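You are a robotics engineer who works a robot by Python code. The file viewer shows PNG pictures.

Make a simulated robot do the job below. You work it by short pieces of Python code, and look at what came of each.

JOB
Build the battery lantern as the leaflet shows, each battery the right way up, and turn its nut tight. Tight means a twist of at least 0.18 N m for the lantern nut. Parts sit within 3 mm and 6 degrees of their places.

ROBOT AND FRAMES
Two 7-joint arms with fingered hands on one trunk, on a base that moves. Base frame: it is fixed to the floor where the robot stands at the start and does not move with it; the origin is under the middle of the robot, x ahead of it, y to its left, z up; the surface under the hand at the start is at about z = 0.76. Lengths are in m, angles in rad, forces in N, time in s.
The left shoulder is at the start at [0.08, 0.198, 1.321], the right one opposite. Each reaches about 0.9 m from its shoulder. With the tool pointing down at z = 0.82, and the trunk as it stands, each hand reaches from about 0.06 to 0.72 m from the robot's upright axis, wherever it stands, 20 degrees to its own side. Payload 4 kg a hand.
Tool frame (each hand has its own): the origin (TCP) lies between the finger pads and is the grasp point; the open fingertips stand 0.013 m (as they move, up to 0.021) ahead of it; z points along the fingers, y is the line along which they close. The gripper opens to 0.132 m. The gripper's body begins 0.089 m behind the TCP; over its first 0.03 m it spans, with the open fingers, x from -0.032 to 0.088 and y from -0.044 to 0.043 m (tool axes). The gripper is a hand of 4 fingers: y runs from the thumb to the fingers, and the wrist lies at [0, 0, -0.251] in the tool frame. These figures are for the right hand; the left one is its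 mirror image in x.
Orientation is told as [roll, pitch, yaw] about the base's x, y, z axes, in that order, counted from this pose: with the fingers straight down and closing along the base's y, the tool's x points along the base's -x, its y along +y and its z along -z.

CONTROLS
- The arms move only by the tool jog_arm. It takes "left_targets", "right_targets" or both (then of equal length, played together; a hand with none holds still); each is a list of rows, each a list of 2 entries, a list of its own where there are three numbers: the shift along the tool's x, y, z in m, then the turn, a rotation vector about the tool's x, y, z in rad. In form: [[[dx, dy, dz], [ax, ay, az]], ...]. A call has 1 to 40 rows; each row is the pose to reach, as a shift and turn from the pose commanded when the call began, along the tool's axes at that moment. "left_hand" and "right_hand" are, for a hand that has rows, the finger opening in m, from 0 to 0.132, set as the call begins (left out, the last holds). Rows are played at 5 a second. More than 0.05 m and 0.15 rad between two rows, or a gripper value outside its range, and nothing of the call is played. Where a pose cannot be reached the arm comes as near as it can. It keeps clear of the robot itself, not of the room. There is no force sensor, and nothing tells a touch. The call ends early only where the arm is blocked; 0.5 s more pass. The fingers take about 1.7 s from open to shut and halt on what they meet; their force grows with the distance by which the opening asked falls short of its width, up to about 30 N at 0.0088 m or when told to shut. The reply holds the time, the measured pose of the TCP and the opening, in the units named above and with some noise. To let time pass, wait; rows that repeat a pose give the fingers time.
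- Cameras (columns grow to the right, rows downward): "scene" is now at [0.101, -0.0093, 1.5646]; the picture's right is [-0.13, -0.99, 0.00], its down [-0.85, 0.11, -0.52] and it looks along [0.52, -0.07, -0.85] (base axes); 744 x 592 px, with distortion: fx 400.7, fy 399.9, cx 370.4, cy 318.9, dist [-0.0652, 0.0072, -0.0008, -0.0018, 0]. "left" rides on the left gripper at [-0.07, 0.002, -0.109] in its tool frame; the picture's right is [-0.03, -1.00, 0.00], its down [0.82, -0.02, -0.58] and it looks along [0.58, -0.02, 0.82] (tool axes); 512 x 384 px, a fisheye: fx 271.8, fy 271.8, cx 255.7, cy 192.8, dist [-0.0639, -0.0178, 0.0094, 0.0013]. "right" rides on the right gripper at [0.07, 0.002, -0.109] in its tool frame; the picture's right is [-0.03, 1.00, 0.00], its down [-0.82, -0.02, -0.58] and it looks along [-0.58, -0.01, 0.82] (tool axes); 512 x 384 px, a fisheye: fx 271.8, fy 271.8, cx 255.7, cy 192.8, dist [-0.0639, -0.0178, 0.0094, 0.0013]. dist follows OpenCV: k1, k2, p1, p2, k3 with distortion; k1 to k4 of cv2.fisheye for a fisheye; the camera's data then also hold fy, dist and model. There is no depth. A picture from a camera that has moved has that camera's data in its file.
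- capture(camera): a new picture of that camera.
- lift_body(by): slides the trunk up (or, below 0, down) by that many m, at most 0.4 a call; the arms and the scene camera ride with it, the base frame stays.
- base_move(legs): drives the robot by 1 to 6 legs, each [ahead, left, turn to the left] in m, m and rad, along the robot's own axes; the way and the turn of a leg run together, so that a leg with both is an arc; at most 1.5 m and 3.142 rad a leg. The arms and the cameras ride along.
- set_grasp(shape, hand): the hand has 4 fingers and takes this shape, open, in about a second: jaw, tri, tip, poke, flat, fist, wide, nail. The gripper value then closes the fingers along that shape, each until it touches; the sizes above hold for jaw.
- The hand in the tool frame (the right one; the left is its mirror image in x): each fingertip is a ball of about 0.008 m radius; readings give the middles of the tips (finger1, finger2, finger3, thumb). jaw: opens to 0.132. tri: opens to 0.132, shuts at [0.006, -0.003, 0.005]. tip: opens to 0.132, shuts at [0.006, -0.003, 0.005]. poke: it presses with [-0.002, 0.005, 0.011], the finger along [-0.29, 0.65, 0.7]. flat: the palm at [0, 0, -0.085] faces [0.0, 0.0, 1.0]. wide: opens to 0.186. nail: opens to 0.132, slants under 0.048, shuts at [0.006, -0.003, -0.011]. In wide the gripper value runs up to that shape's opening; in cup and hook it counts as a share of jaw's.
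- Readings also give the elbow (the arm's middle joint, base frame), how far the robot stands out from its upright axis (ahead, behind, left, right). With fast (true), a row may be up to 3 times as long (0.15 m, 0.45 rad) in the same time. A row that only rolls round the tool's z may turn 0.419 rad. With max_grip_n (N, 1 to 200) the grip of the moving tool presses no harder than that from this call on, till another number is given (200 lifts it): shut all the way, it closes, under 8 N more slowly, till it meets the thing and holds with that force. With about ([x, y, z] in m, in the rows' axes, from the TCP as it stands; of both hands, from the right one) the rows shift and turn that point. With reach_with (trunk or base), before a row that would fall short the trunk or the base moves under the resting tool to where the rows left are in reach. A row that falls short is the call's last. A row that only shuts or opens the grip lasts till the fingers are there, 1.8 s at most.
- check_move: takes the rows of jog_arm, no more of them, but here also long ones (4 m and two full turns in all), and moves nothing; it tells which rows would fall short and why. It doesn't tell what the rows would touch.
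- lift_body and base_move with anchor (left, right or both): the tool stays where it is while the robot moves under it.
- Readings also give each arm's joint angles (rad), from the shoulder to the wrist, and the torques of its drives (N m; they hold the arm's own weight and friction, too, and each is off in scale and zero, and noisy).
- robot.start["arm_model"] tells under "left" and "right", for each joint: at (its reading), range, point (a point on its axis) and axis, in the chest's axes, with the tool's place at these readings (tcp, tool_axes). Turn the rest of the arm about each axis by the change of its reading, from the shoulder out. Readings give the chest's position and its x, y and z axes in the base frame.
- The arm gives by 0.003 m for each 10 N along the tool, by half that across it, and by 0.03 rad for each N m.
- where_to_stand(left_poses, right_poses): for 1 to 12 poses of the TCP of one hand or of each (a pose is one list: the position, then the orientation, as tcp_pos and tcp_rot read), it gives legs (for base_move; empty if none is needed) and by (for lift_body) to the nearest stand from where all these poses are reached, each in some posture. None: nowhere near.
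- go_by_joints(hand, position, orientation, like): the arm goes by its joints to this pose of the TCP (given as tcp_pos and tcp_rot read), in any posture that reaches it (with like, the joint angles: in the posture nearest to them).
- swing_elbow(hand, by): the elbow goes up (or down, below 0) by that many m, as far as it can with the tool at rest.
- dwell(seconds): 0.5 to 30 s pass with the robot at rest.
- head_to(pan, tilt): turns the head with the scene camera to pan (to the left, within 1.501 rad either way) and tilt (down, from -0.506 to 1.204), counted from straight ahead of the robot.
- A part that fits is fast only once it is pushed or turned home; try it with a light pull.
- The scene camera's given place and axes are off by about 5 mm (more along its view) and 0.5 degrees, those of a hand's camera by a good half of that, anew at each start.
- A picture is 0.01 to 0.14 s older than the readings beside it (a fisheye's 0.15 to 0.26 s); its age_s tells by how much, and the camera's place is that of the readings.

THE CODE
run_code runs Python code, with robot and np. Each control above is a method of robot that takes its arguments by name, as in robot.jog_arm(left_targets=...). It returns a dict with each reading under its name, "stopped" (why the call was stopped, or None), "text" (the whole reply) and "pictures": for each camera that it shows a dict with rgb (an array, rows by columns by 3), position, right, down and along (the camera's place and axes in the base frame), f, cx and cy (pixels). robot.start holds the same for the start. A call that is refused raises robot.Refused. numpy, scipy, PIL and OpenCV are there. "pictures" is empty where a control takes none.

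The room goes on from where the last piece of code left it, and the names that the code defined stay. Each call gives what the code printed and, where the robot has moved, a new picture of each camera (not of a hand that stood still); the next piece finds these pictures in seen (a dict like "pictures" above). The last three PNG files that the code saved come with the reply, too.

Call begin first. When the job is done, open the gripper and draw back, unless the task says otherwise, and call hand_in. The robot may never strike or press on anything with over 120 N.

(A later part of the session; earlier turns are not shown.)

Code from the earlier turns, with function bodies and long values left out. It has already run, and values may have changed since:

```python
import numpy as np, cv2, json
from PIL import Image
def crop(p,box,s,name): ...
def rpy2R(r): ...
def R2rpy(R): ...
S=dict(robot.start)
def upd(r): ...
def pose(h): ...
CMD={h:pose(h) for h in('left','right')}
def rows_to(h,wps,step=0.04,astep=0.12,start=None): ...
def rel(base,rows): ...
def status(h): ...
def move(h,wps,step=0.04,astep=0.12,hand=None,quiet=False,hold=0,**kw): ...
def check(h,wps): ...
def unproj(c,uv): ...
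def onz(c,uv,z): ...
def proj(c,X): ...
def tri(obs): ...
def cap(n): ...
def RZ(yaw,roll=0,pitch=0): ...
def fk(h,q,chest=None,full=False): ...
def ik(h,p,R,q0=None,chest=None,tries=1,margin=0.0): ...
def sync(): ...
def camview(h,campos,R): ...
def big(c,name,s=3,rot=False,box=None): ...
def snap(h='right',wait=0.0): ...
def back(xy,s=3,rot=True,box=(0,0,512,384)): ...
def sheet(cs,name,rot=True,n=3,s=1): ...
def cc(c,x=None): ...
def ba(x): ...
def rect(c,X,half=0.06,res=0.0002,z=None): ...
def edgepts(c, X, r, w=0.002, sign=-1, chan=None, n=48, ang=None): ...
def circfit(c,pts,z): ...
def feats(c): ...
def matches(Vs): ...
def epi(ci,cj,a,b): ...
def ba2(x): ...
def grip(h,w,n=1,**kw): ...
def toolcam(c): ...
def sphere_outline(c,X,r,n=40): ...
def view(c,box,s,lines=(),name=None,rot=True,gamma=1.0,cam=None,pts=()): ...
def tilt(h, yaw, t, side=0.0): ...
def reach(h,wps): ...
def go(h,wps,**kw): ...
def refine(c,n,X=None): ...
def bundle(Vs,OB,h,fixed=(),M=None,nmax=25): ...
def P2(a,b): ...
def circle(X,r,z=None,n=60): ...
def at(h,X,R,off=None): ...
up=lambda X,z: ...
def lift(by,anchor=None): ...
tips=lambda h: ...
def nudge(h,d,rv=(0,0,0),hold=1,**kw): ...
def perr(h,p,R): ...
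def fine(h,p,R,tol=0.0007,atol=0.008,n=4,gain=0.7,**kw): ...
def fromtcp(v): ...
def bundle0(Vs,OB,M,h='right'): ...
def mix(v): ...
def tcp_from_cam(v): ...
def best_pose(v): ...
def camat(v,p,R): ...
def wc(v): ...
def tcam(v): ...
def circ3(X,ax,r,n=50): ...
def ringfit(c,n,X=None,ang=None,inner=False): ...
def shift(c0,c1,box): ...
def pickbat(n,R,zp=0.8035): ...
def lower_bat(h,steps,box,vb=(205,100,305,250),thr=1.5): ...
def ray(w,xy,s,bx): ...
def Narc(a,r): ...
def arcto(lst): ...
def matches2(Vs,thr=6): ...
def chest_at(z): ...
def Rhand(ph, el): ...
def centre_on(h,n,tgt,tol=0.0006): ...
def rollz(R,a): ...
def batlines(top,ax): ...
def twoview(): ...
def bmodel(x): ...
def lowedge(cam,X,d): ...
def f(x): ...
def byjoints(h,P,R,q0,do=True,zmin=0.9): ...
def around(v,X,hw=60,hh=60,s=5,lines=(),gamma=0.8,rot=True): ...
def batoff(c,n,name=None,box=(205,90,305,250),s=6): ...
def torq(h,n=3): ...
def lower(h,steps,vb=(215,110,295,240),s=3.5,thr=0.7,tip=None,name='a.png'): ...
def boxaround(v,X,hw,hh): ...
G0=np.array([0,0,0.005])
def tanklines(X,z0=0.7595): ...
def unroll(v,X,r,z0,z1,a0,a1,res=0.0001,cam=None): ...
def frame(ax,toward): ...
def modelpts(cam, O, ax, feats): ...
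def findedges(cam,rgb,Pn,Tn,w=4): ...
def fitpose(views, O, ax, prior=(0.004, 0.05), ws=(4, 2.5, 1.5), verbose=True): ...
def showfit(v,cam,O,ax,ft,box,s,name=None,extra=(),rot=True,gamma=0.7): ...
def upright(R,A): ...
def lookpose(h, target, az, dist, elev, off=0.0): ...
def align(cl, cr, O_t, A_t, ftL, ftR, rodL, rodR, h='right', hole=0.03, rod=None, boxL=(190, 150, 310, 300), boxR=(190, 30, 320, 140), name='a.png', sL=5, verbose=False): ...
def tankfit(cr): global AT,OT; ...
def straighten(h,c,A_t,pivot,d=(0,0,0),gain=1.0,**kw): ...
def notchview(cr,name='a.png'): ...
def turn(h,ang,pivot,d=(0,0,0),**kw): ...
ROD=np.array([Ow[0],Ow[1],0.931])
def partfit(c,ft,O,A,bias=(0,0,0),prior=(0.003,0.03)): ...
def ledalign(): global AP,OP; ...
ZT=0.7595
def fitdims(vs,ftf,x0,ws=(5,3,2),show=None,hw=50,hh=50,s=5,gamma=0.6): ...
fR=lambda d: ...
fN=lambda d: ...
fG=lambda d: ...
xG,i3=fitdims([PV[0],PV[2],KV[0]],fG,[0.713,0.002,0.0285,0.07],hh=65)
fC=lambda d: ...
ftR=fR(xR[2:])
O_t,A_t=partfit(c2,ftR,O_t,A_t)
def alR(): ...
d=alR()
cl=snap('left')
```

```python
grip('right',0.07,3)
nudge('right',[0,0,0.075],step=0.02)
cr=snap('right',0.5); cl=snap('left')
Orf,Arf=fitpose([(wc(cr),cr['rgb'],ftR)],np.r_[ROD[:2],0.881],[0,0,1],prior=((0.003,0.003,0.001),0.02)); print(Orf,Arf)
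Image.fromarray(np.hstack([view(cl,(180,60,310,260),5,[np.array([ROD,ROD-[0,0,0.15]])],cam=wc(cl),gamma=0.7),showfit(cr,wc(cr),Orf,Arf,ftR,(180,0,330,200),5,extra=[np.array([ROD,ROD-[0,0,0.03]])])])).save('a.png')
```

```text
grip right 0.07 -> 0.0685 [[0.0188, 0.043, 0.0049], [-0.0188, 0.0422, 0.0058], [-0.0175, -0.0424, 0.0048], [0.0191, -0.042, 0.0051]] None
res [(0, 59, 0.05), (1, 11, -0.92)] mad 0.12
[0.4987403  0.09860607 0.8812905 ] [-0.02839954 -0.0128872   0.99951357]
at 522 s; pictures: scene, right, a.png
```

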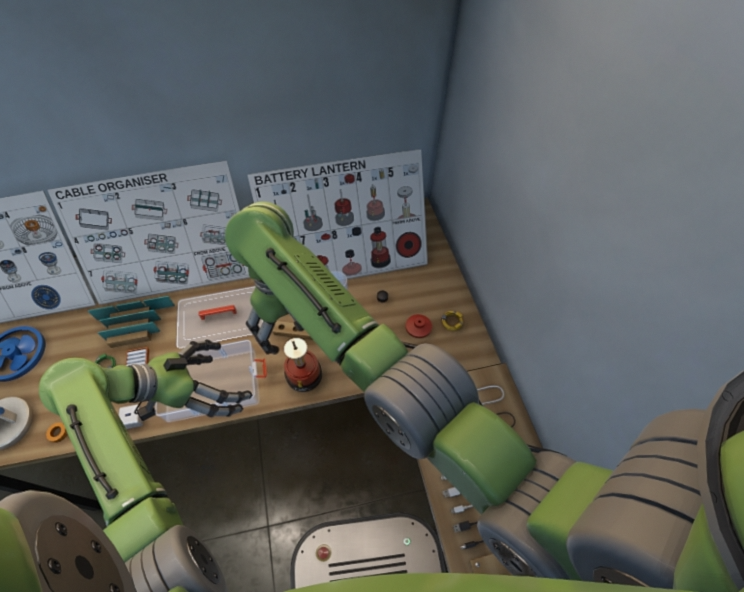

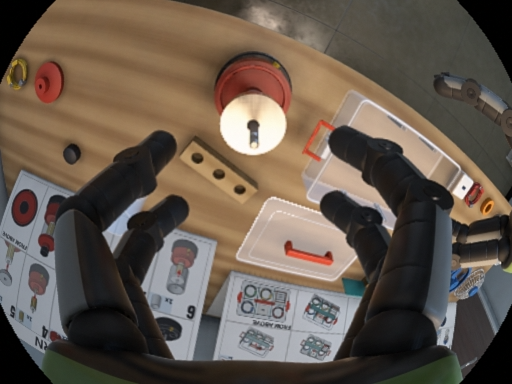

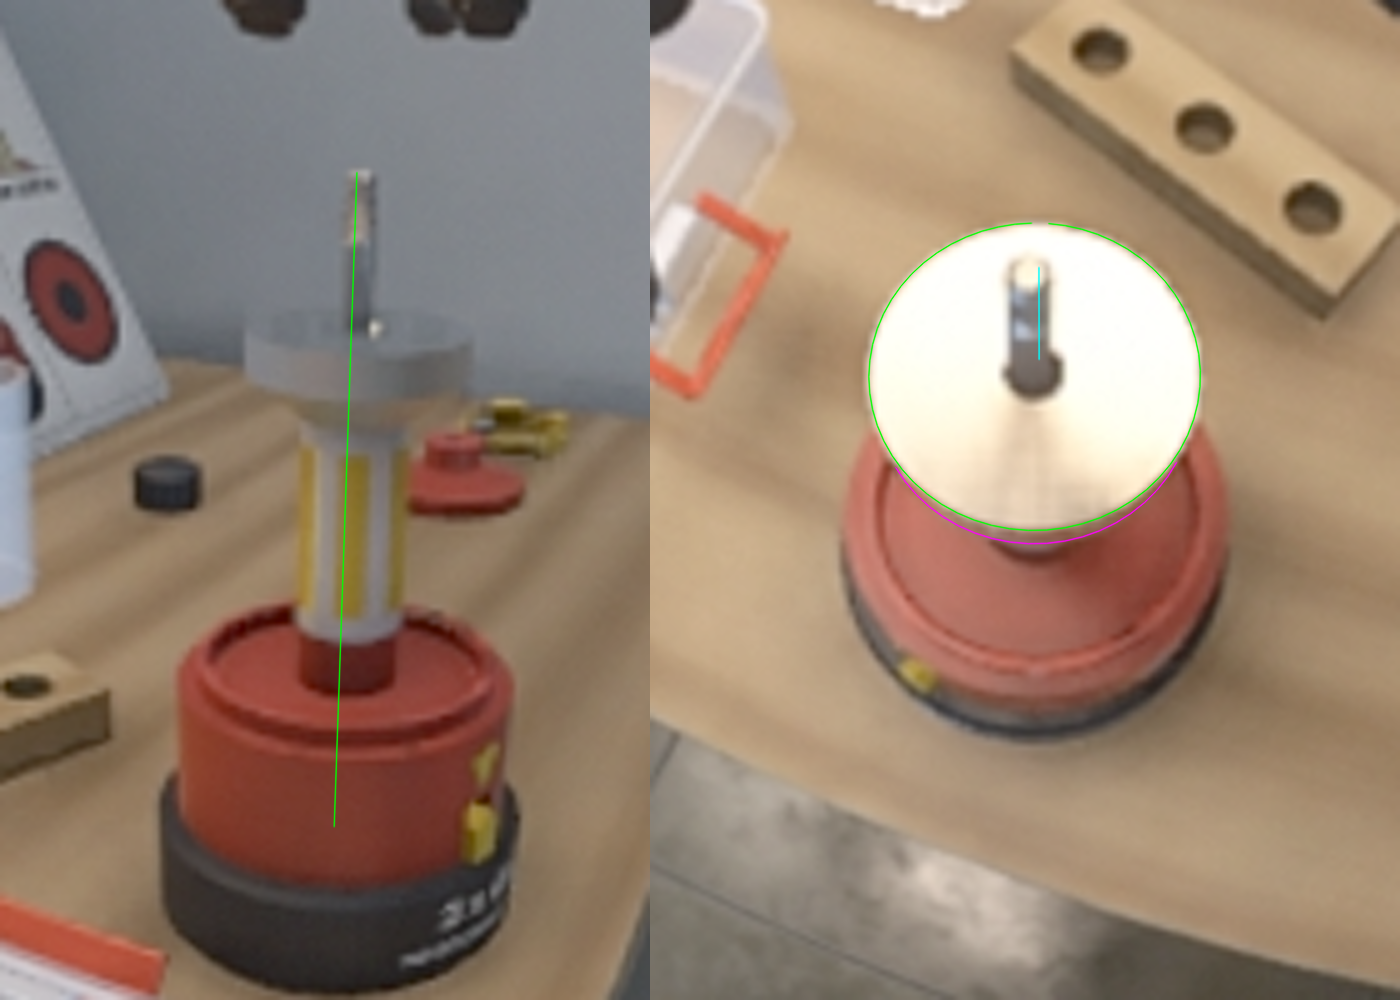

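```python
XG=np.array([xG[0],xG[1],0.820])
print(S['chest position'],S['trunk travel left (down, up)'])
for t in (0.25,0.35,0.45,0.55):
    Rg=tilt('right',0.4,t)
    print(t,reach('right',[at('right',XG+[-0.03,0,0.09],Rg,G0),at('right',XG+[0,0,0.04],Rg,G0),at('right',XG,Rg,G0)]))
    q,e=ik('right',*at('right',XG,Rg,G0),q0=np.array(S['right_joint angles'])); print(q.round(2),e)
```

```text
[0.0018, 0.0008, 1.3731] [-0.783, 0.057]
right hand would fall short: row 2, 3 (row 2: the arm is stretched; short by 0.008 m and 0.0 rad; the last pose is in reach with the trunk moved by -0.1 m; with reach_with the robot looks for a place from which the rows are in reach)
0.25 False
[-0.3   1.09 -0.21  0.33  0.32 -1.08 -1.39] 0.020504471632751372
right hand would fall short: row 3 (row 3: the arm is stretched; short by 0.011 m and 0.0 rad; the last pose is in reach with the trunk moved by -0.15 m; with reach_with the robot looks for a place from which the rows are in reach)
0.35 False
[-0.3   1.07 -0.21  0.33  0.31 -0.97 -1.44] 0.00532856969062274
0.45 True
[-0.29  0.75  0.16  0.36  0.32 -0.96 -1.46] 4.103506996165222e-05
0.55 True
[-0.29  0.56  0.33  0.41  0.32 -0.88 -1.5 ] 2.2584340849448478e-05
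at 522 s; pictures: scene
```

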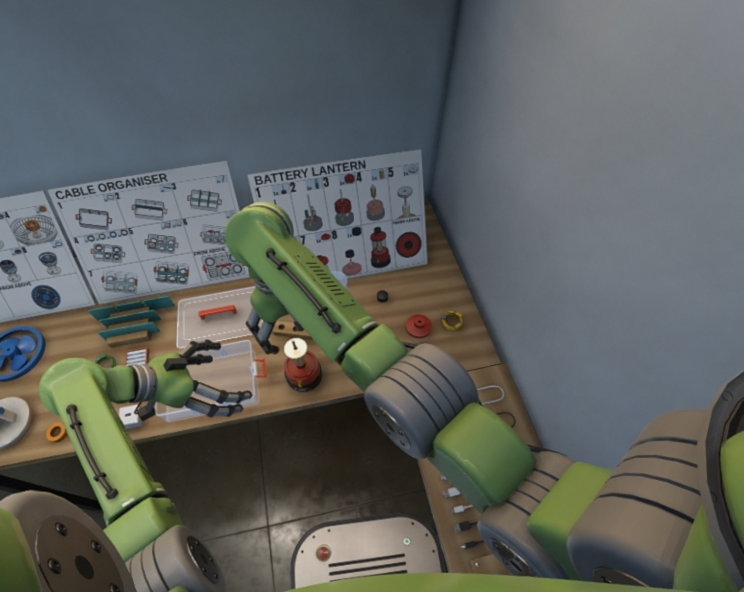

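```python
Rg=tilt('right',0.45,0.5)
XG=np.array([xG[0],xG[1],0.816])
print(reach('right',[at('right',np.r_[ROD[:2],1.01],Rg,G0),at('right',np.r_[ROD[:2],0.878],Rg,G0)]))
go('right',[at('right',[0.55,0.05,0.99],Rg,G0),at('right',XG+[-0.03,-0.015,0.10],Rg,G0)],hand=0.09)
g1=snap('right',0.5)
go('right',[at('right',XG+[0,0,0.055],Rg,G0)],step=0.02)
g2=snap('right',0.5)
xG2,im=fitdims([g1,g2],fG,np.array([xG[0],xG[1],0.0285,0.078]),hw=75,hh=90,s=4,gamma=0.9)
Image.fromarray(im).save('a.png')
```

```text
True
right pos [ 0.6787 -0.0109  0.9191] rot [ 0.002 -0.494  0.453] w 0.0855 q [-0.265, 0.227, 0.798, 0.623, 0.487, -1.374, -1.388] t 524.7
   err mm [ 0.5  0.6 -1.3] ang 0.007
right pos [0.7074 0.0047 0.8744] rot [ 0.002 -0.494  0.453] w 0.0855 q [-0.279, 0.489, 0.518, 0.457, 0.412, -1.145, -1.47] t 526.4
   err mm [-0.8  1.2 -1. ] ang 0.007
[0.7092 0.0037 0.0285 0.0799]
at 527 s; pictures: scene, right, a.png
```

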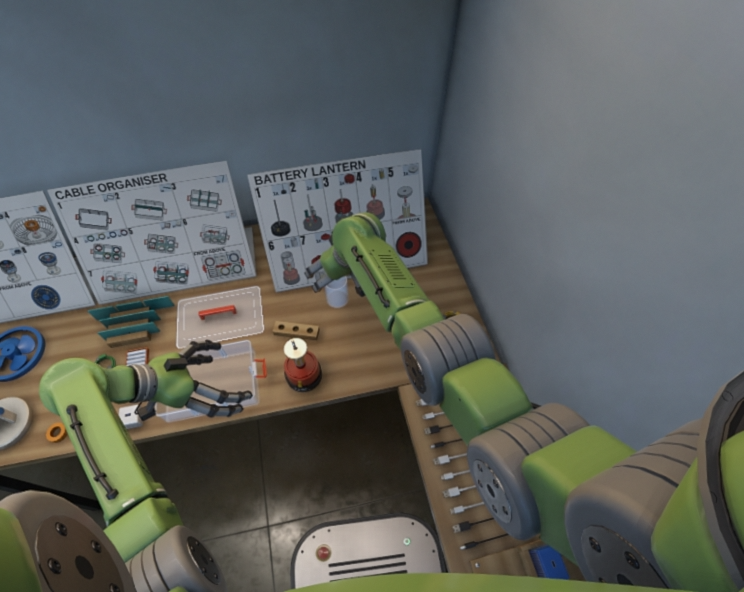

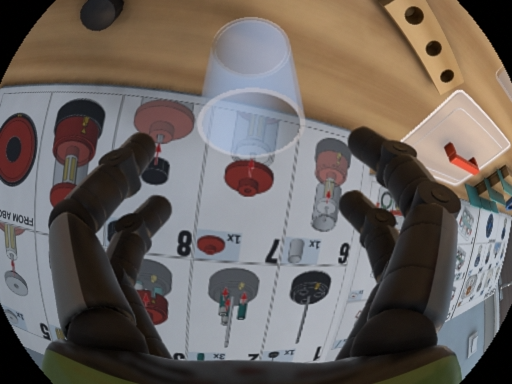

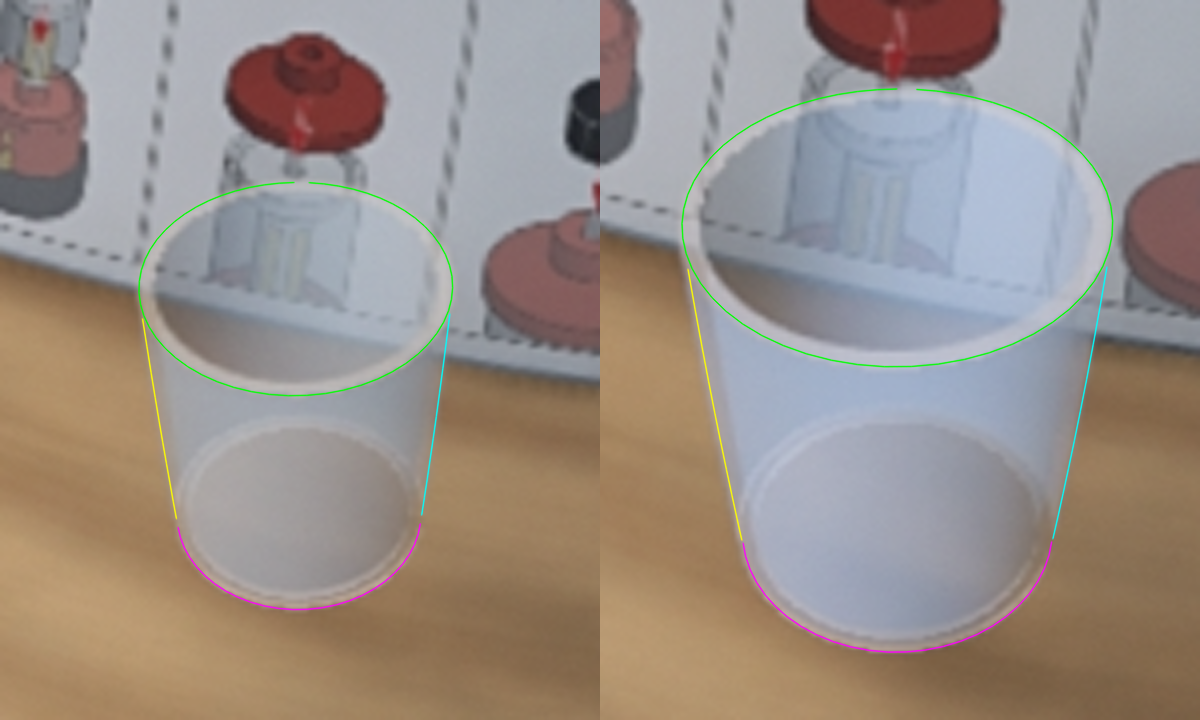

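```python
ftG=fG(xG2[2:]); XG=np.array([xG2[0],xG2[1],0.817])
fine('right',*at('right',XG,Rg,G0),step=0.012,hand=0.075)
c=snap('right',0.5); pb,Rb=best_pose(c)
O_,A_=fitpose([(wc(c),c['rgb'],ftG)],np.r_[xG2[:2],ZT],[0,0,1],prior=((0.003,0.003,0.0007),0.005))
print(O_,A_,pb+Rb@G0)
showfit(c,wc(c),O_,A_,ftG,(136,30,376,290),3.5,'a.png',gamma=0.9)
print(np.round(tips('right'),4))
```

```text
right fine err [ 0.4 -0.5 -0.2] [ 2. -1.  1.] q [-0.276, 0.632, 0.279, 0.374, 0.361, -0.922, -1.562] n 2
res [(0, 46, -0.03), (1, 26, -0.01), (2, 17, 0.24)] mad 0.26
[0.70870541 0.00445901 0.75897372] [ 0.02178273 -0.00412402  0.99975422] [0.70901336 0.00315476 0.81580049]
[[ 0.6759  0.0378  0.8081]
 [ 0.705   0.0503  0.8252]
 [ 0.743  -0.031   0.8258]
 [ 0.7157 -0.0442  0.8069]]
at 531 s; pictures: scene, right, a.png
```

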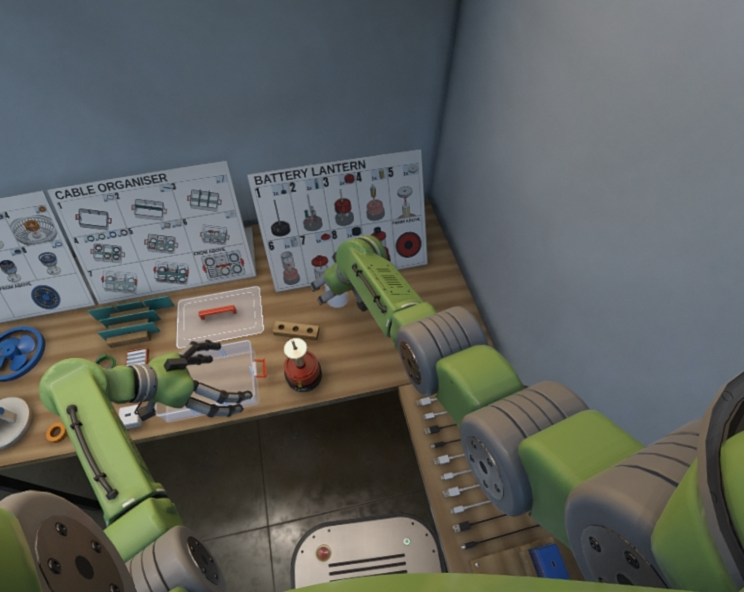

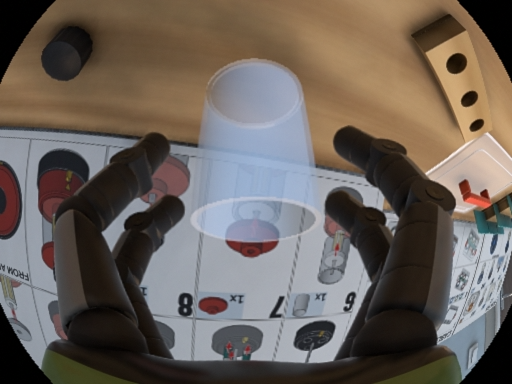

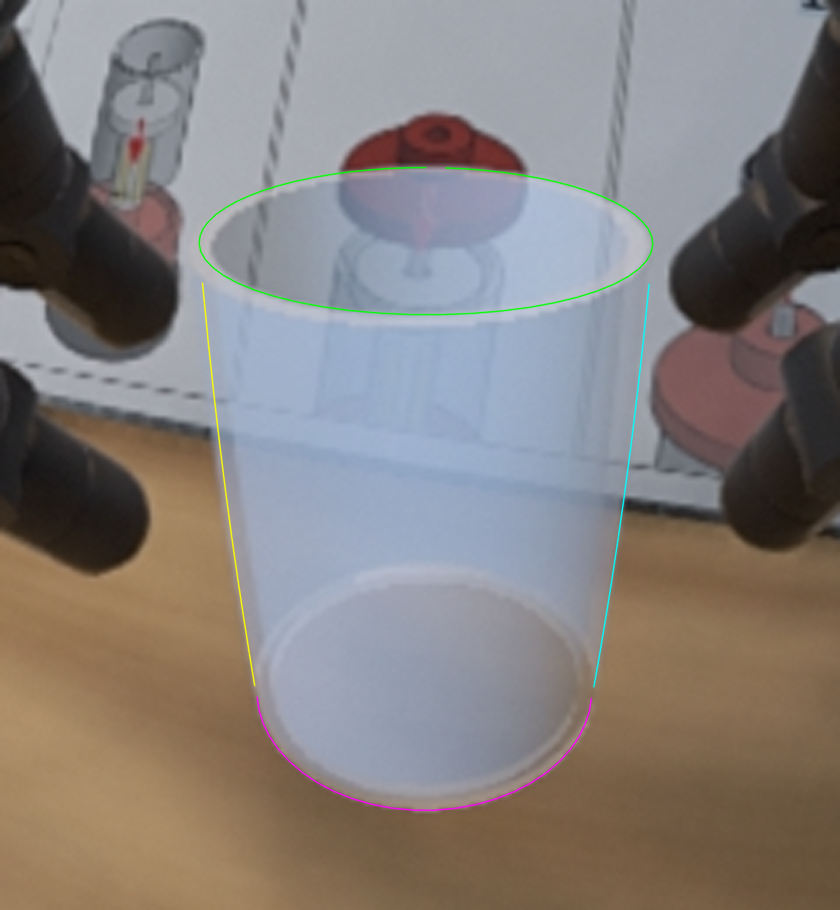

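```python
nudge('right',[-0.0003,0.0012,0])
c=snap('right',0.5); pb,Rb=best_pose(c)
Og=np.array([0.7090,0.0043,ZT])
O_t=Rb.T@(Og-pb); A_t=Rb.T@np.array([0,0,1.])
ftG2=[('c',0.0285,0.080,100,260),('c',0.0285,0.080,-80,80),('c',0.0260,0.080,-60,60),('c',0.0285,0,-80,80),('s',0.0285,0.004,0.04)]
def gfit(c,O,A,ws=(2,1.5)):
    O_,A_=fitpose([(tcam(c),c['rgb'],ftG2)],O,A,prior=(0.002,0.02),ws=ws); print('in hand',O_.round(4),A_.round(3)); return O_,A_
print(O_t,A_t)
O0,A0=gfit(c,O_t,A_t)
grip('right',0.0,3,max_grip_n=9)
c1=snap('right',0.5); O1,A1=gfit(c1,O0,A0)
nudge('right',[0,0,0.025],step=0.008)
c2=snap('right',0.5); O2,A2=gfit(c2,O1,A1)
Image.fromarray(np.hstack([showfit(v,tcam(v),o,a,ftG2,(166,40,346,270),3,gamma=0.9) for v,o,a in ((c,O0,A0),(c1,O1,A1),(c2,O2,A2))])).save('a.png')
```

```text
[ 0.02780399 -0.00069405  0.05478171] [-0.48082733 -0.00142133 -0.87681415]
res [(0, 19, -0.05), (1, 26, 0.18), (2, 19, -0.19), (3, 26, -0.1), (4, 20, 0.23)] mad 0.21
in hand [ 0.0271 -0.0007  0.0548] [-0.479 -0.001 -0.878]
grip right 0.0 -> 0.0441 [[0.0172, 0.0307, 0.0041], [-0.0172, 0.0304, 0.0049], [-0.0186, -0.0304, 0.0044], [0.0178, -0.03, 0.0053]] None
res [(0, 23, -0.04), (1, 22, 0.23), (2, 20, -0.21), (3, 26, -0.13), (4, 16, 0.3)] mad 0.21
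in hand [0.026  0.0001 0.0548] [-0.461  0.001 -0.888]
res [(0, 20, -0.06), (1, 26, 0.33), (2, 20, -0.26), (3, 26, -0.06), (4, 16, 0.22)] mad 0.23
in hand [0.0256 0.0002 0.055 ] [-0.451  0.002 -0.893]
at 537 s; pictures: scene, right, a.png
```

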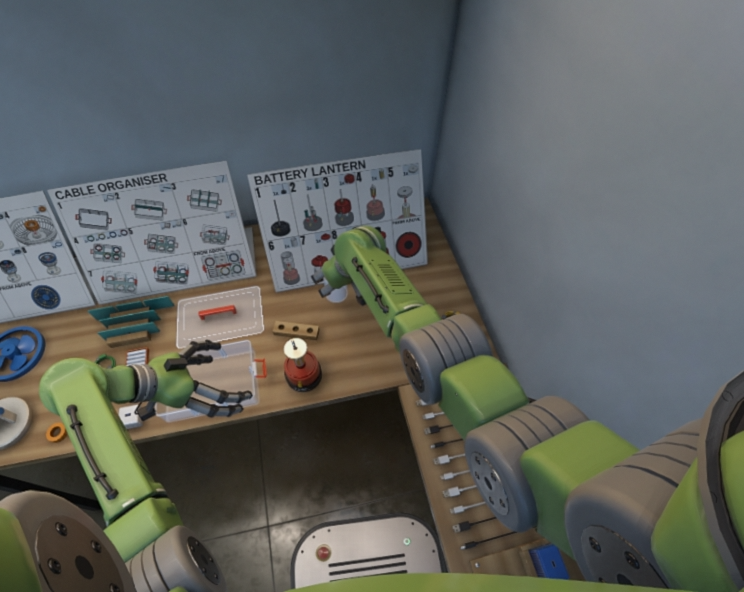

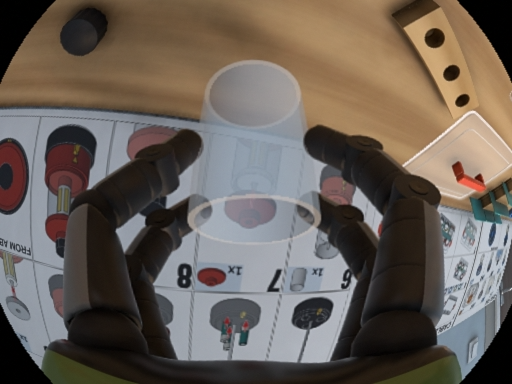

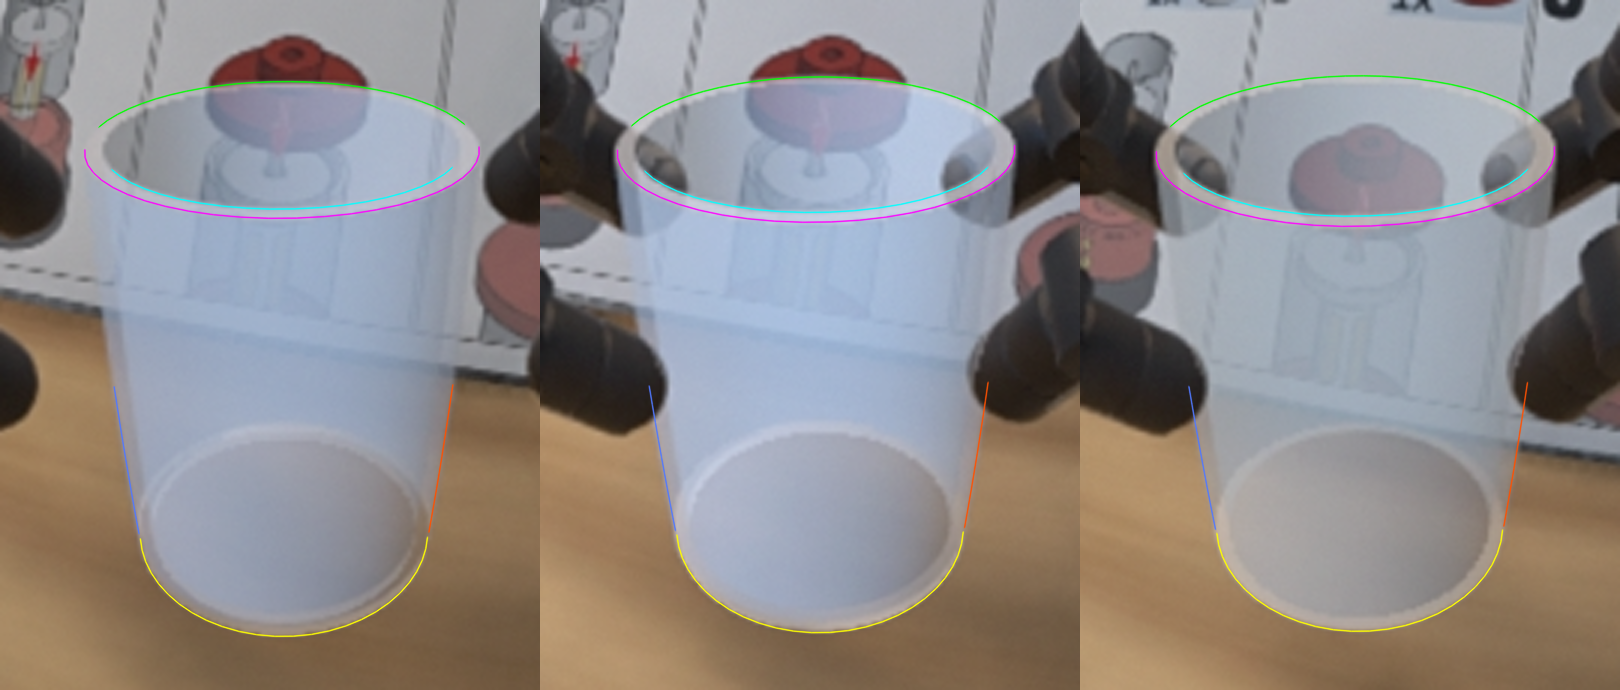

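```python
p,R=CMD['right']
go('right',[(p+[-0.02,-0.01,0.08],R)],step=0.02)
c3=snap('right',1.0); O3,A3=gfit(c3,O2,A2)
O_t,A_t=O3,A3
Rt=upright(tilt('right',0.52,0.46),A_t)
go('right',[at('right',[0.62,0.02,0.955],Rt,O_t),at('right',np.r_[ROD[:2],0.95],Rt,O_t)],step=0.025)
cr=snap('right',0.5); cl=snap('left'); O_t,A_t=gfit(cr,O_t,A_t)
pb,Rb=best_pose(cr); O=pb+Rb@O_t; A=Rb@A_t; print(O,A)
Image.fromarray(np.hstack([showfit(cl,wc(cl),O,A,ftG2,(170,100,320,350),4,extra=[np.array([ROD,ROD-[0,0,0.05]])]),showfit(cr,wc(cr),O,A,ftG2,(166,0,346,250),4,extra=[np.array([ROD,ROD-[0,0,0.05]])])])).save('a.png')
```

```text
right pos [ 0.6856 -0.0082  0.9267] rot [-0.001 -0.502  0.449] w 0.044 q [-0.271, 0.269, 0.752, 0.648, 0.487, -1.388, -1.37] t 538.3
   err mm [-1.2 -2.   0.3] ang 0.003
res [(0, 25, -0.09), (1, 25, 0.29), (2, 20, -0.25), (3, 26, -0.08), (4, 16, 0.25)] mad 0.19
in hand [0.0251 0.0001 0.0551] [-0.442  0.002 -0.897]
right pos [0.4986 0.097  1.0092] rot [ 0.002 -0.455  0.52 ] w 0.0439 q [-0.637, -0.325, 1.29, 1.014, 0.534, -1.847, -0.878] t 542.0
   err mm [ 0.5 -0.2 -1.3] ang 0.003
res [(0, 24, -0.06), (1, 25, 0.29), (2, 20, -0.3), (3, 18, -0.03), (4, 16, 0.04)] mad 0.2
in hand [0.0242 0.0004 0.0554] [-0.423 -0.005 -0.906]
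[0.50111558 0.09874765 0.94852141] [-0.01372135 -0.01479736  0.99979636]
at 543 s; pictures: scene, right, a.png
```

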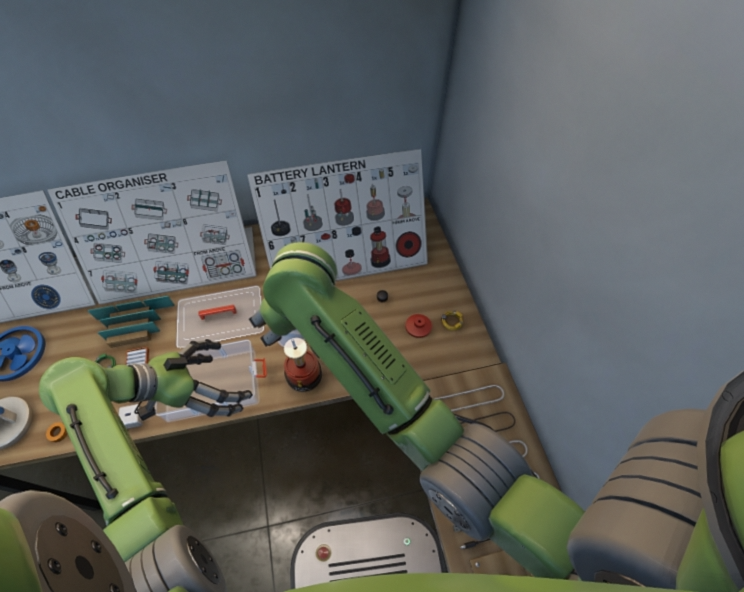

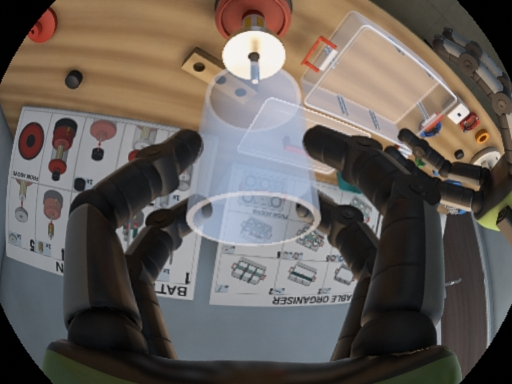

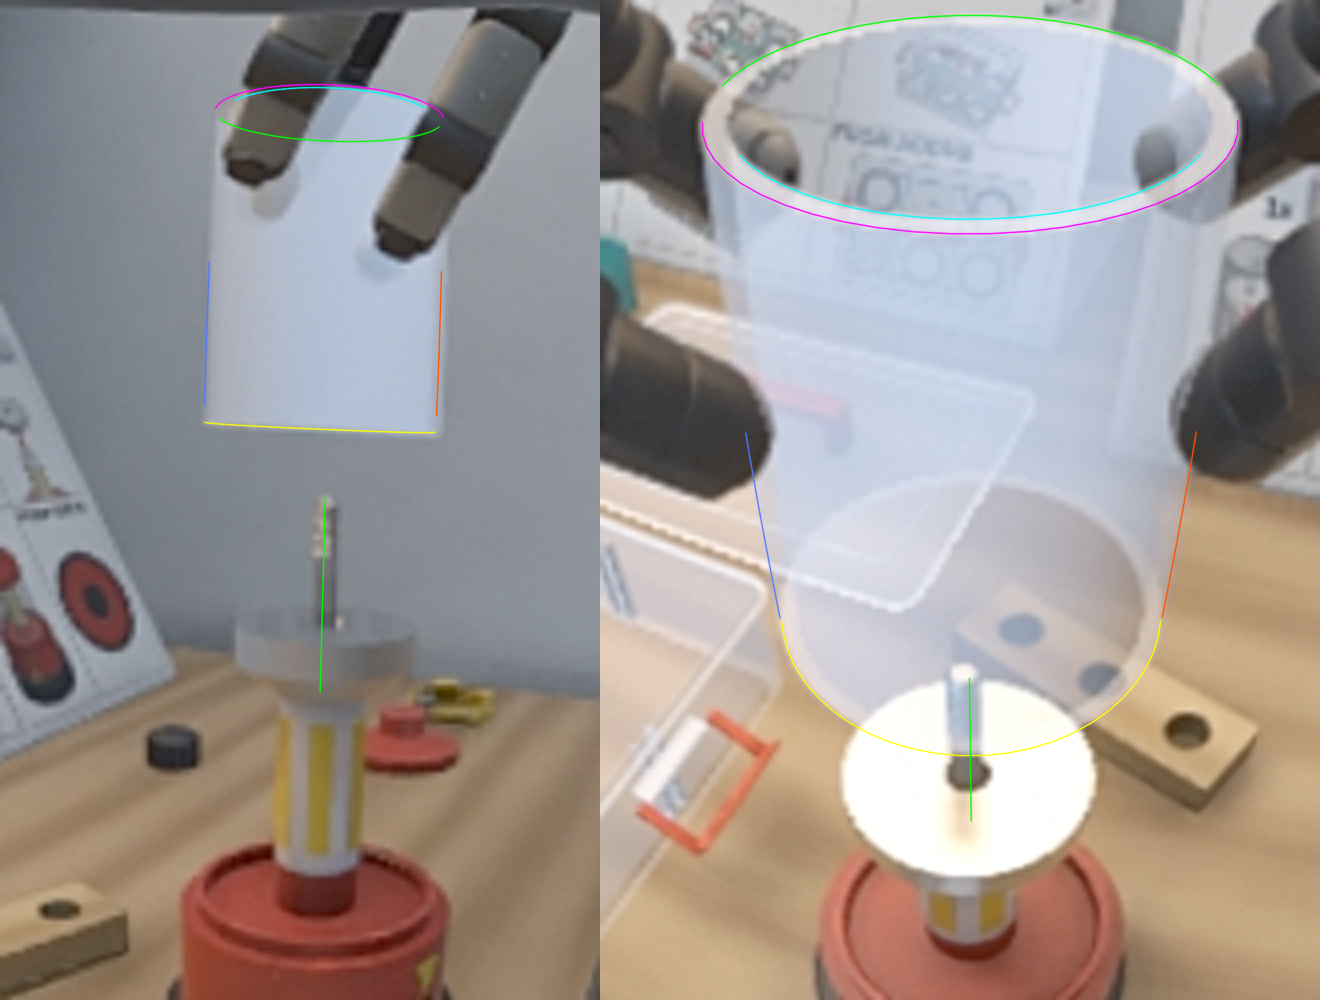

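```python
ftT=[('s',0.037,0.006,0.028)]
ftGL=[('s',0.0285,0.004,0.045),('c',0.0285,0,-70,70)]
LAN=np.r_[ROD[:2]+[-0.0006,0.0003],0.790]
def galign(wait=0.0,show=None):
    global O_t,A_t
    cr=snap('right',wait); cl=snap('left')
    O_t,A_t=fitpose([(tcam(cr),cr['rgb'],ftG2)],O_t,A_t,prior=(0.002,0.02),ws=(2.5,1.5),verbose=False)
    pb,Rb=best_pose(cr); O=pb+Rb@O_t; A=Rb@A_t; rows=[];es=[];ims=[]
    for v,ft,box in((cl,ftGL,(180,70,320,270)),(cr,None,(176,0,336,200))):
        cam=wc(v); a,b,_=frame([0,0,1.],cam['position']-LAN)
        Ot,At=fitpose([(cam,v['rgb'],ftT)],LAN,[0,0,1],prior=(0.002,0.002),ws=(3,2),verbose=False)
        Op,Ap=(O,A) if ft is None else fitpose([(cam,v['rgb'],ft)],O,A,prior=(0.002,0.02),ws=(3,2),verbose=False)
        e=(Ot-Op)@b; rows.append(b[:2]); es.append(e)
        print('  ',v['hand'],'e',round(e*1e3,2),'tank shift',round((Ot-LAN)@b*1e3,2),'globe shift',round((Op-O)@b*1e3,2),'tilt',round(Ap@b,3),end=';')
        if show:
            Pt=modelpts(cam,Ot,At,ftT)[0]; ims.append(showfit(v,cam,Op,Ap,ft or ftG2,box,5,extra=[Pt[:10],Pt[10:]],gamma=0.85))
    d=np.linalg.solve(np.array(rows),np.array(es)); print('\n d',(d*1e3).round(2),'O',O.round(4),'A',A.round(3),'A_t',A_t.round(3),'t',S['t'])
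    if show: Image.fromarray(np.hstack(ims)).save(show)
    return cr,d,O
cr,d,O=galign()
for z in (0.908,0.885,0.858,0.834):
    straighten('right',cr,A_t,O_t,d=[d[0],d[1],z-O[2]],step=0.012)
    cr,d,O=galign(show='a.png')
    if np.linalg.norm(d)>0.003: print('large'); break
```

```text
left e 1.84 tank shift 0.57 globe shift 0.81 tilt 0.021;   right e -0.49 tank shift 0.48 globe shift 0.0 tilt 0.006;
 d [-1.84 -0.46] O [0.5011 0.0988 0.9485] A [-0.015 -0.015  1.   ] A_t [-0.422 -0.005 -0.906] t 542.5
   left e 0.81 tank shift 0.48 globe shift -0.05 tilt 0.004;   right e 0.47 tank shift -0.23 globe shift 0.0 tilt 0.004;
 d [-0.5 -0.8] O [0.4988 0.0994 0.9099] A [-0.007 -0.009  1.   ] A_t [-0.418 -0.001 -0.909] t 544.0
   left e -0.41 tank shift 0.46 globe shift -0.05 tilt -0.003;   right e 1.19 tank shift 0.67 globe shift 0.0 tilt -0.003;
 d [ 0.91 -0.87] O [0.4978 0.0987 0.8848] A [-0.004  0.001  1.   ] A_t [-0.416 -0.002 -0.909] t 545.3
   left e 0.28 tank shift 0.57 globe shift -0.43 tilt -0.007;   right e -0.14 tank shift 0.59 globe shift 0.0 tilt -0.0;
 d [-0.31 -0.01] O [0.4986 0.0976 0.8583] A [0.005 0.003 1.   ] A_t [-0.416 -0.001 -0.91 ] t 546.6
   left e -0.63 tank shift 0.41 globe shift -0.49 tilt -0.003;   right e -1.21 tank shift 0.51 globe shift 0.0 tilt -0.005;
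 d [-0.01  1.37] O [0.4983 0.0964 0.8331] A [-0.004  0.004  1.   ] A_t [-0.415 -0.002 -0.91 ] t 547.9
at 548 s; pictures: scene, right, a.png
```

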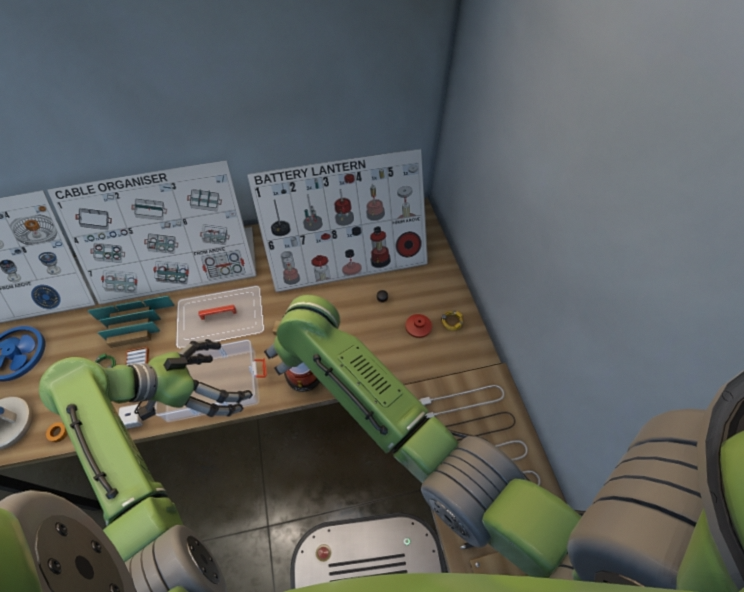

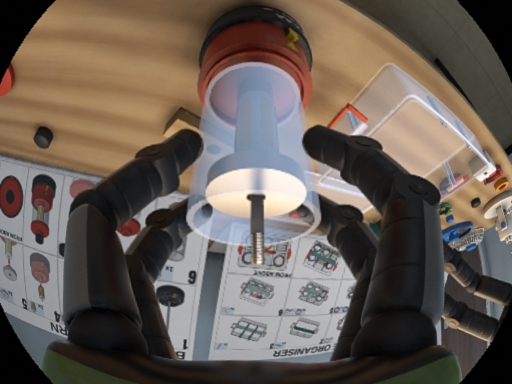

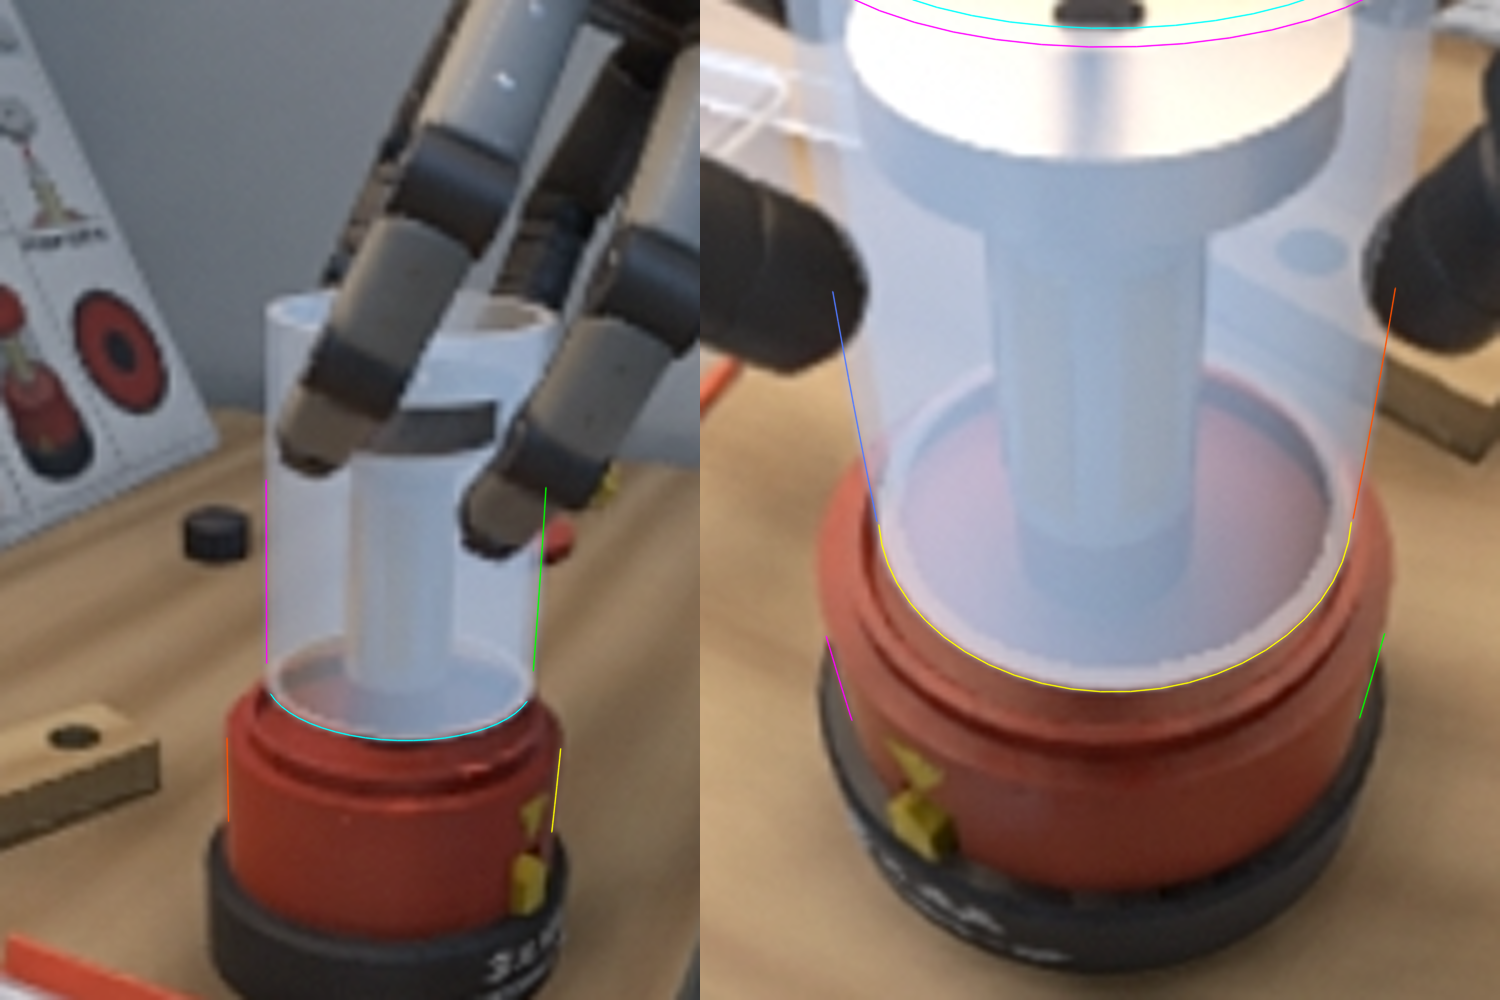

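```python
nudge('right',[d[0],d[1],-0.003],step=0.003)
cr,d,O=galign()
nudge('right',[0.7*d[0],0.7*d[1],-0.001],step=0.003)
hit=lower('right',[[0,0,-0.0015]]*8,vb=(186,10,326,140),s=2.2,tip=O_t,name='b.png')
cr,d,O=galign(show='a.png')
```

```text
left e 0.1 tank shift 0.45 globe shift -0.51 tilt -0.004;   right e 0.18 tank shift 0.48 globe shift 0.0 tilt -0.006;
 d [-0.01 -0.21] O [0.4983 0.098  0.8314] A [-0.004  0.005  1.   ] A_t [-0.415 -0.001 -0.91 ] t 549.0
[0.4994 0.098  0.828 ] dT [-0.04 -0.06 -0.04 -0.07 -0.02 -0.01  0.01] (array([ 1.2, -0.1, -0.1]), array([-1.,  1.,  2.]))
[0.4981 0.099  0.8267] dT [-0.02  0.04 -0.11  0.01 -0.01 -0.01 -0.01] (array([-0.4,  0.6,  0.1]), array([-1.,  1.,  2.]))
[0.4982 0.0987 0.8253] dT [-0.02 -0.06 -0.11 -0.18 -0.01  0.02  0.01] (array([-1.5, -0.2,  0.9]), array([-1.,  1.,  2.]))
[0.4985 0.0975 0.8229] dT [ 0.12  0.03  0.03 -0.06  0.   -0.01  0.01] (array([-0.3, -0.3, -0.5]), array([-1.,  1.,  2.]))
[0.4985 0.0979 0.8223] dT [-0.03  0.08 -0.07  0.    0.02 -0.01  0.  ] (array([-1. , -0.3,  1.4]), array([-1.,  1.,  2.]))
[0.4989 0.0981 0.8211] dT [-0.14 -1.9  -1.6  -1.08  0.03 -0.42  0.02] (array([ 0. , -0.2,  1.4]), array([1., 2., 2.]))
CONTACT
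   left e 0.28 tank shift 0.46 globe shift -1.34 tilt -0.015;   right e 0.09 tank shift 0.5 globe shift 0.0 tilt -0.002;
 d [-0.21 -0.21] O [0.4977 0.0975 0.8217] A [0.003 0.004 1.   ] A_t [-0.419 -0.004 -0.908] t 559.4
at 559 s; pictures: scene, right, b.png, a.png
```

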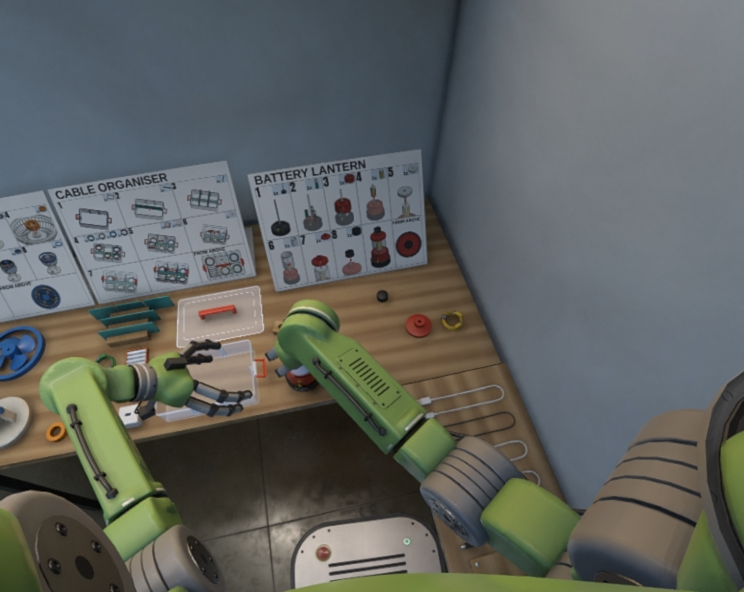

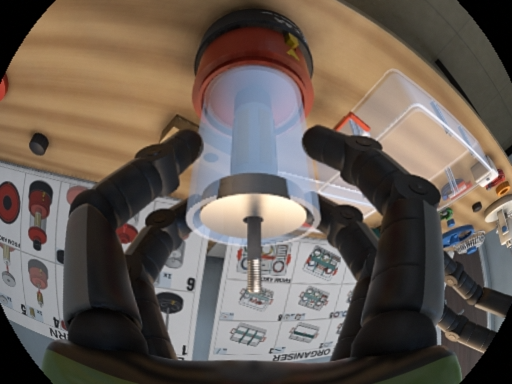

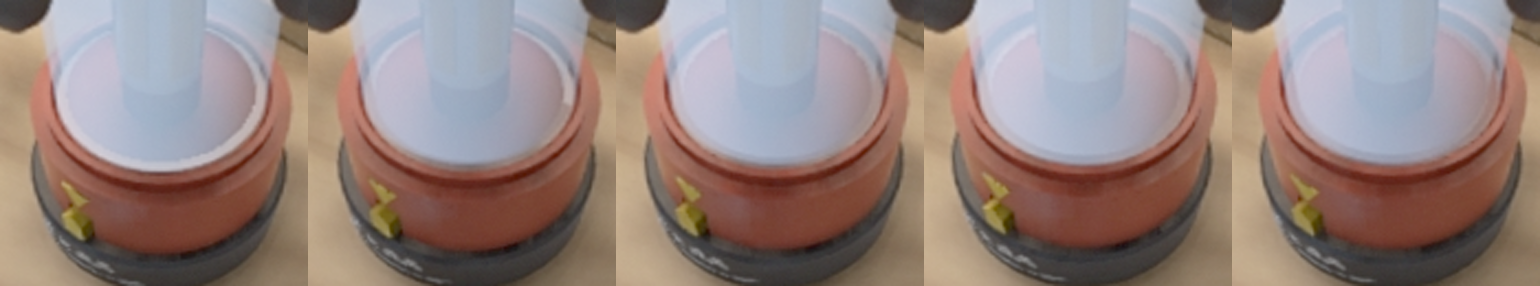

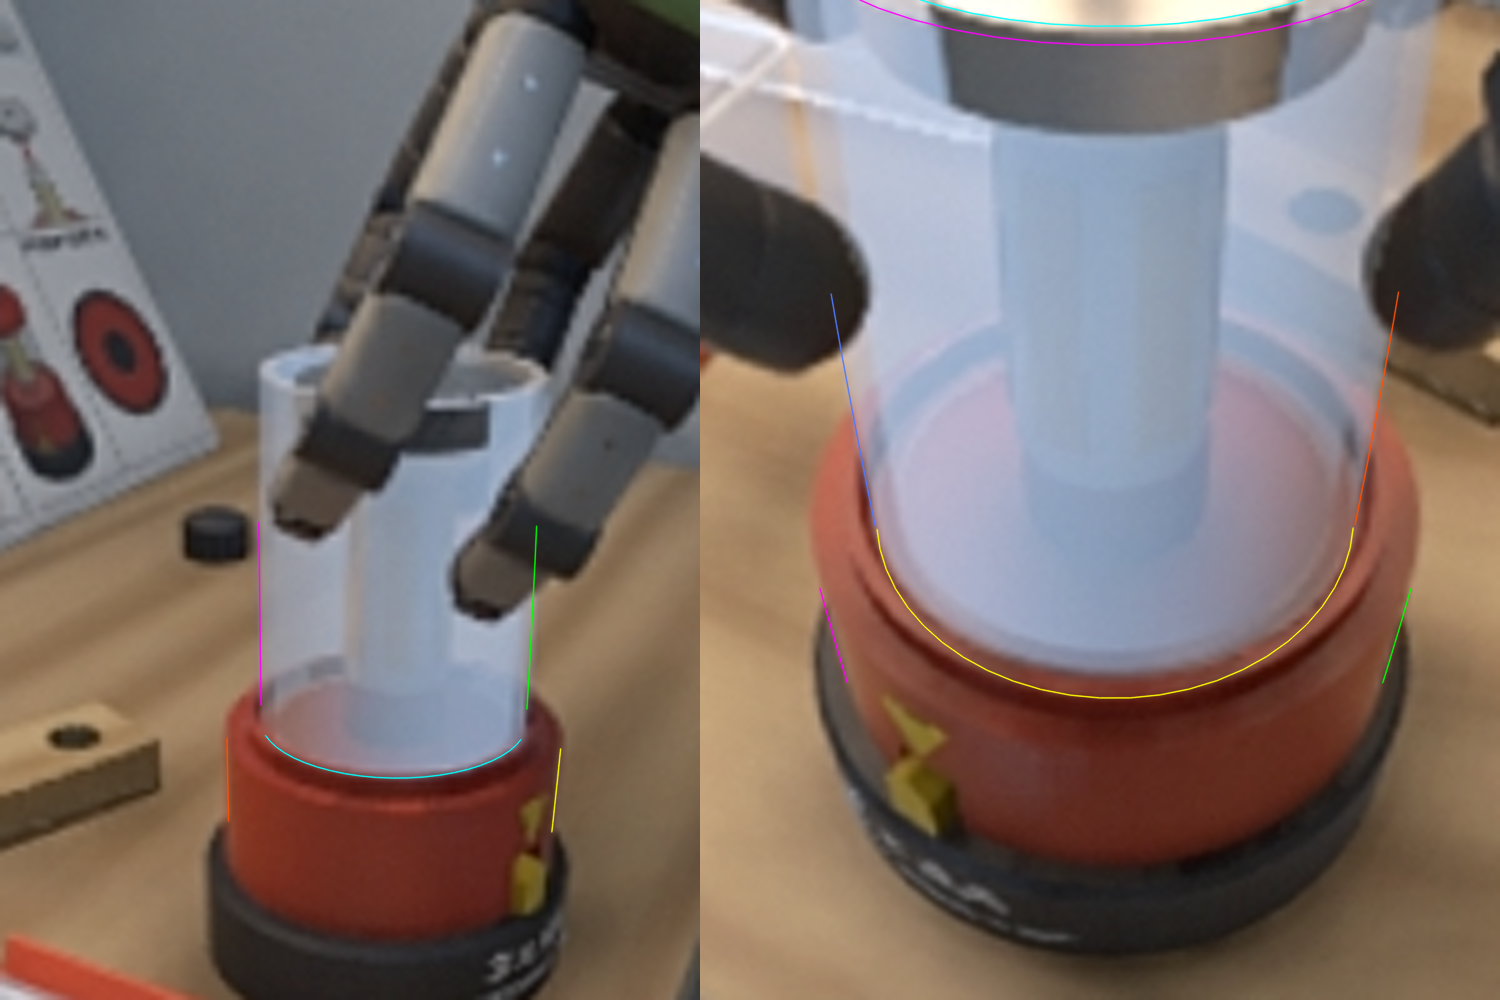

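```python
grip('right',0.085,3)
nudge('right',[0,0,0.03],step=0.015)
nudge('right',[-0.02,-0.012,0.06],step=0.02)
cr=snap('right',0.5); cl=snap('left')
ftG3=[('c',0.0285,0.080,-180,174),('s',0.0285,0.01,0.07)]
Og,Ag=fitpose([(wc(v),v['rgb'],ftG3) for v in(cr,cl)],np.r_[LAN[:2],0.8215],[0,0,1],prior=(0.002,0.02),ws=(2,1.5)); print(Og,Ag)
Image.fromarray(np.hstack([showfit(cl,wc(cl),Og,Ag,ftG3,(180,50,310,250),5,gamma=0.85),showfit(cr,wc(cr),Og,Ag,ftG3,(176,0,336,200),5,gamma=0.85)])).save('a.png')
```

```text
grip right 0.085 -> 0.0826 [[0.0174, 0.0497, 0.0051], [-0.018, 0.0499, 0.0054], [-0.0173, -0.0497, 0.0051], [0.0182, -0.0497, 0.0048]] None
res [(0, 54, 0.37), (1, 20, 0.27)] mad 0.36
res [(0, 58, -0.13), (1, 20, 0.45)] mad 0.36
[0.49954453 0.09743003 0.82144902] [0.0072047  0.00183383 0.99997236]
at 564 s; pictures: scene, right, a.png
```

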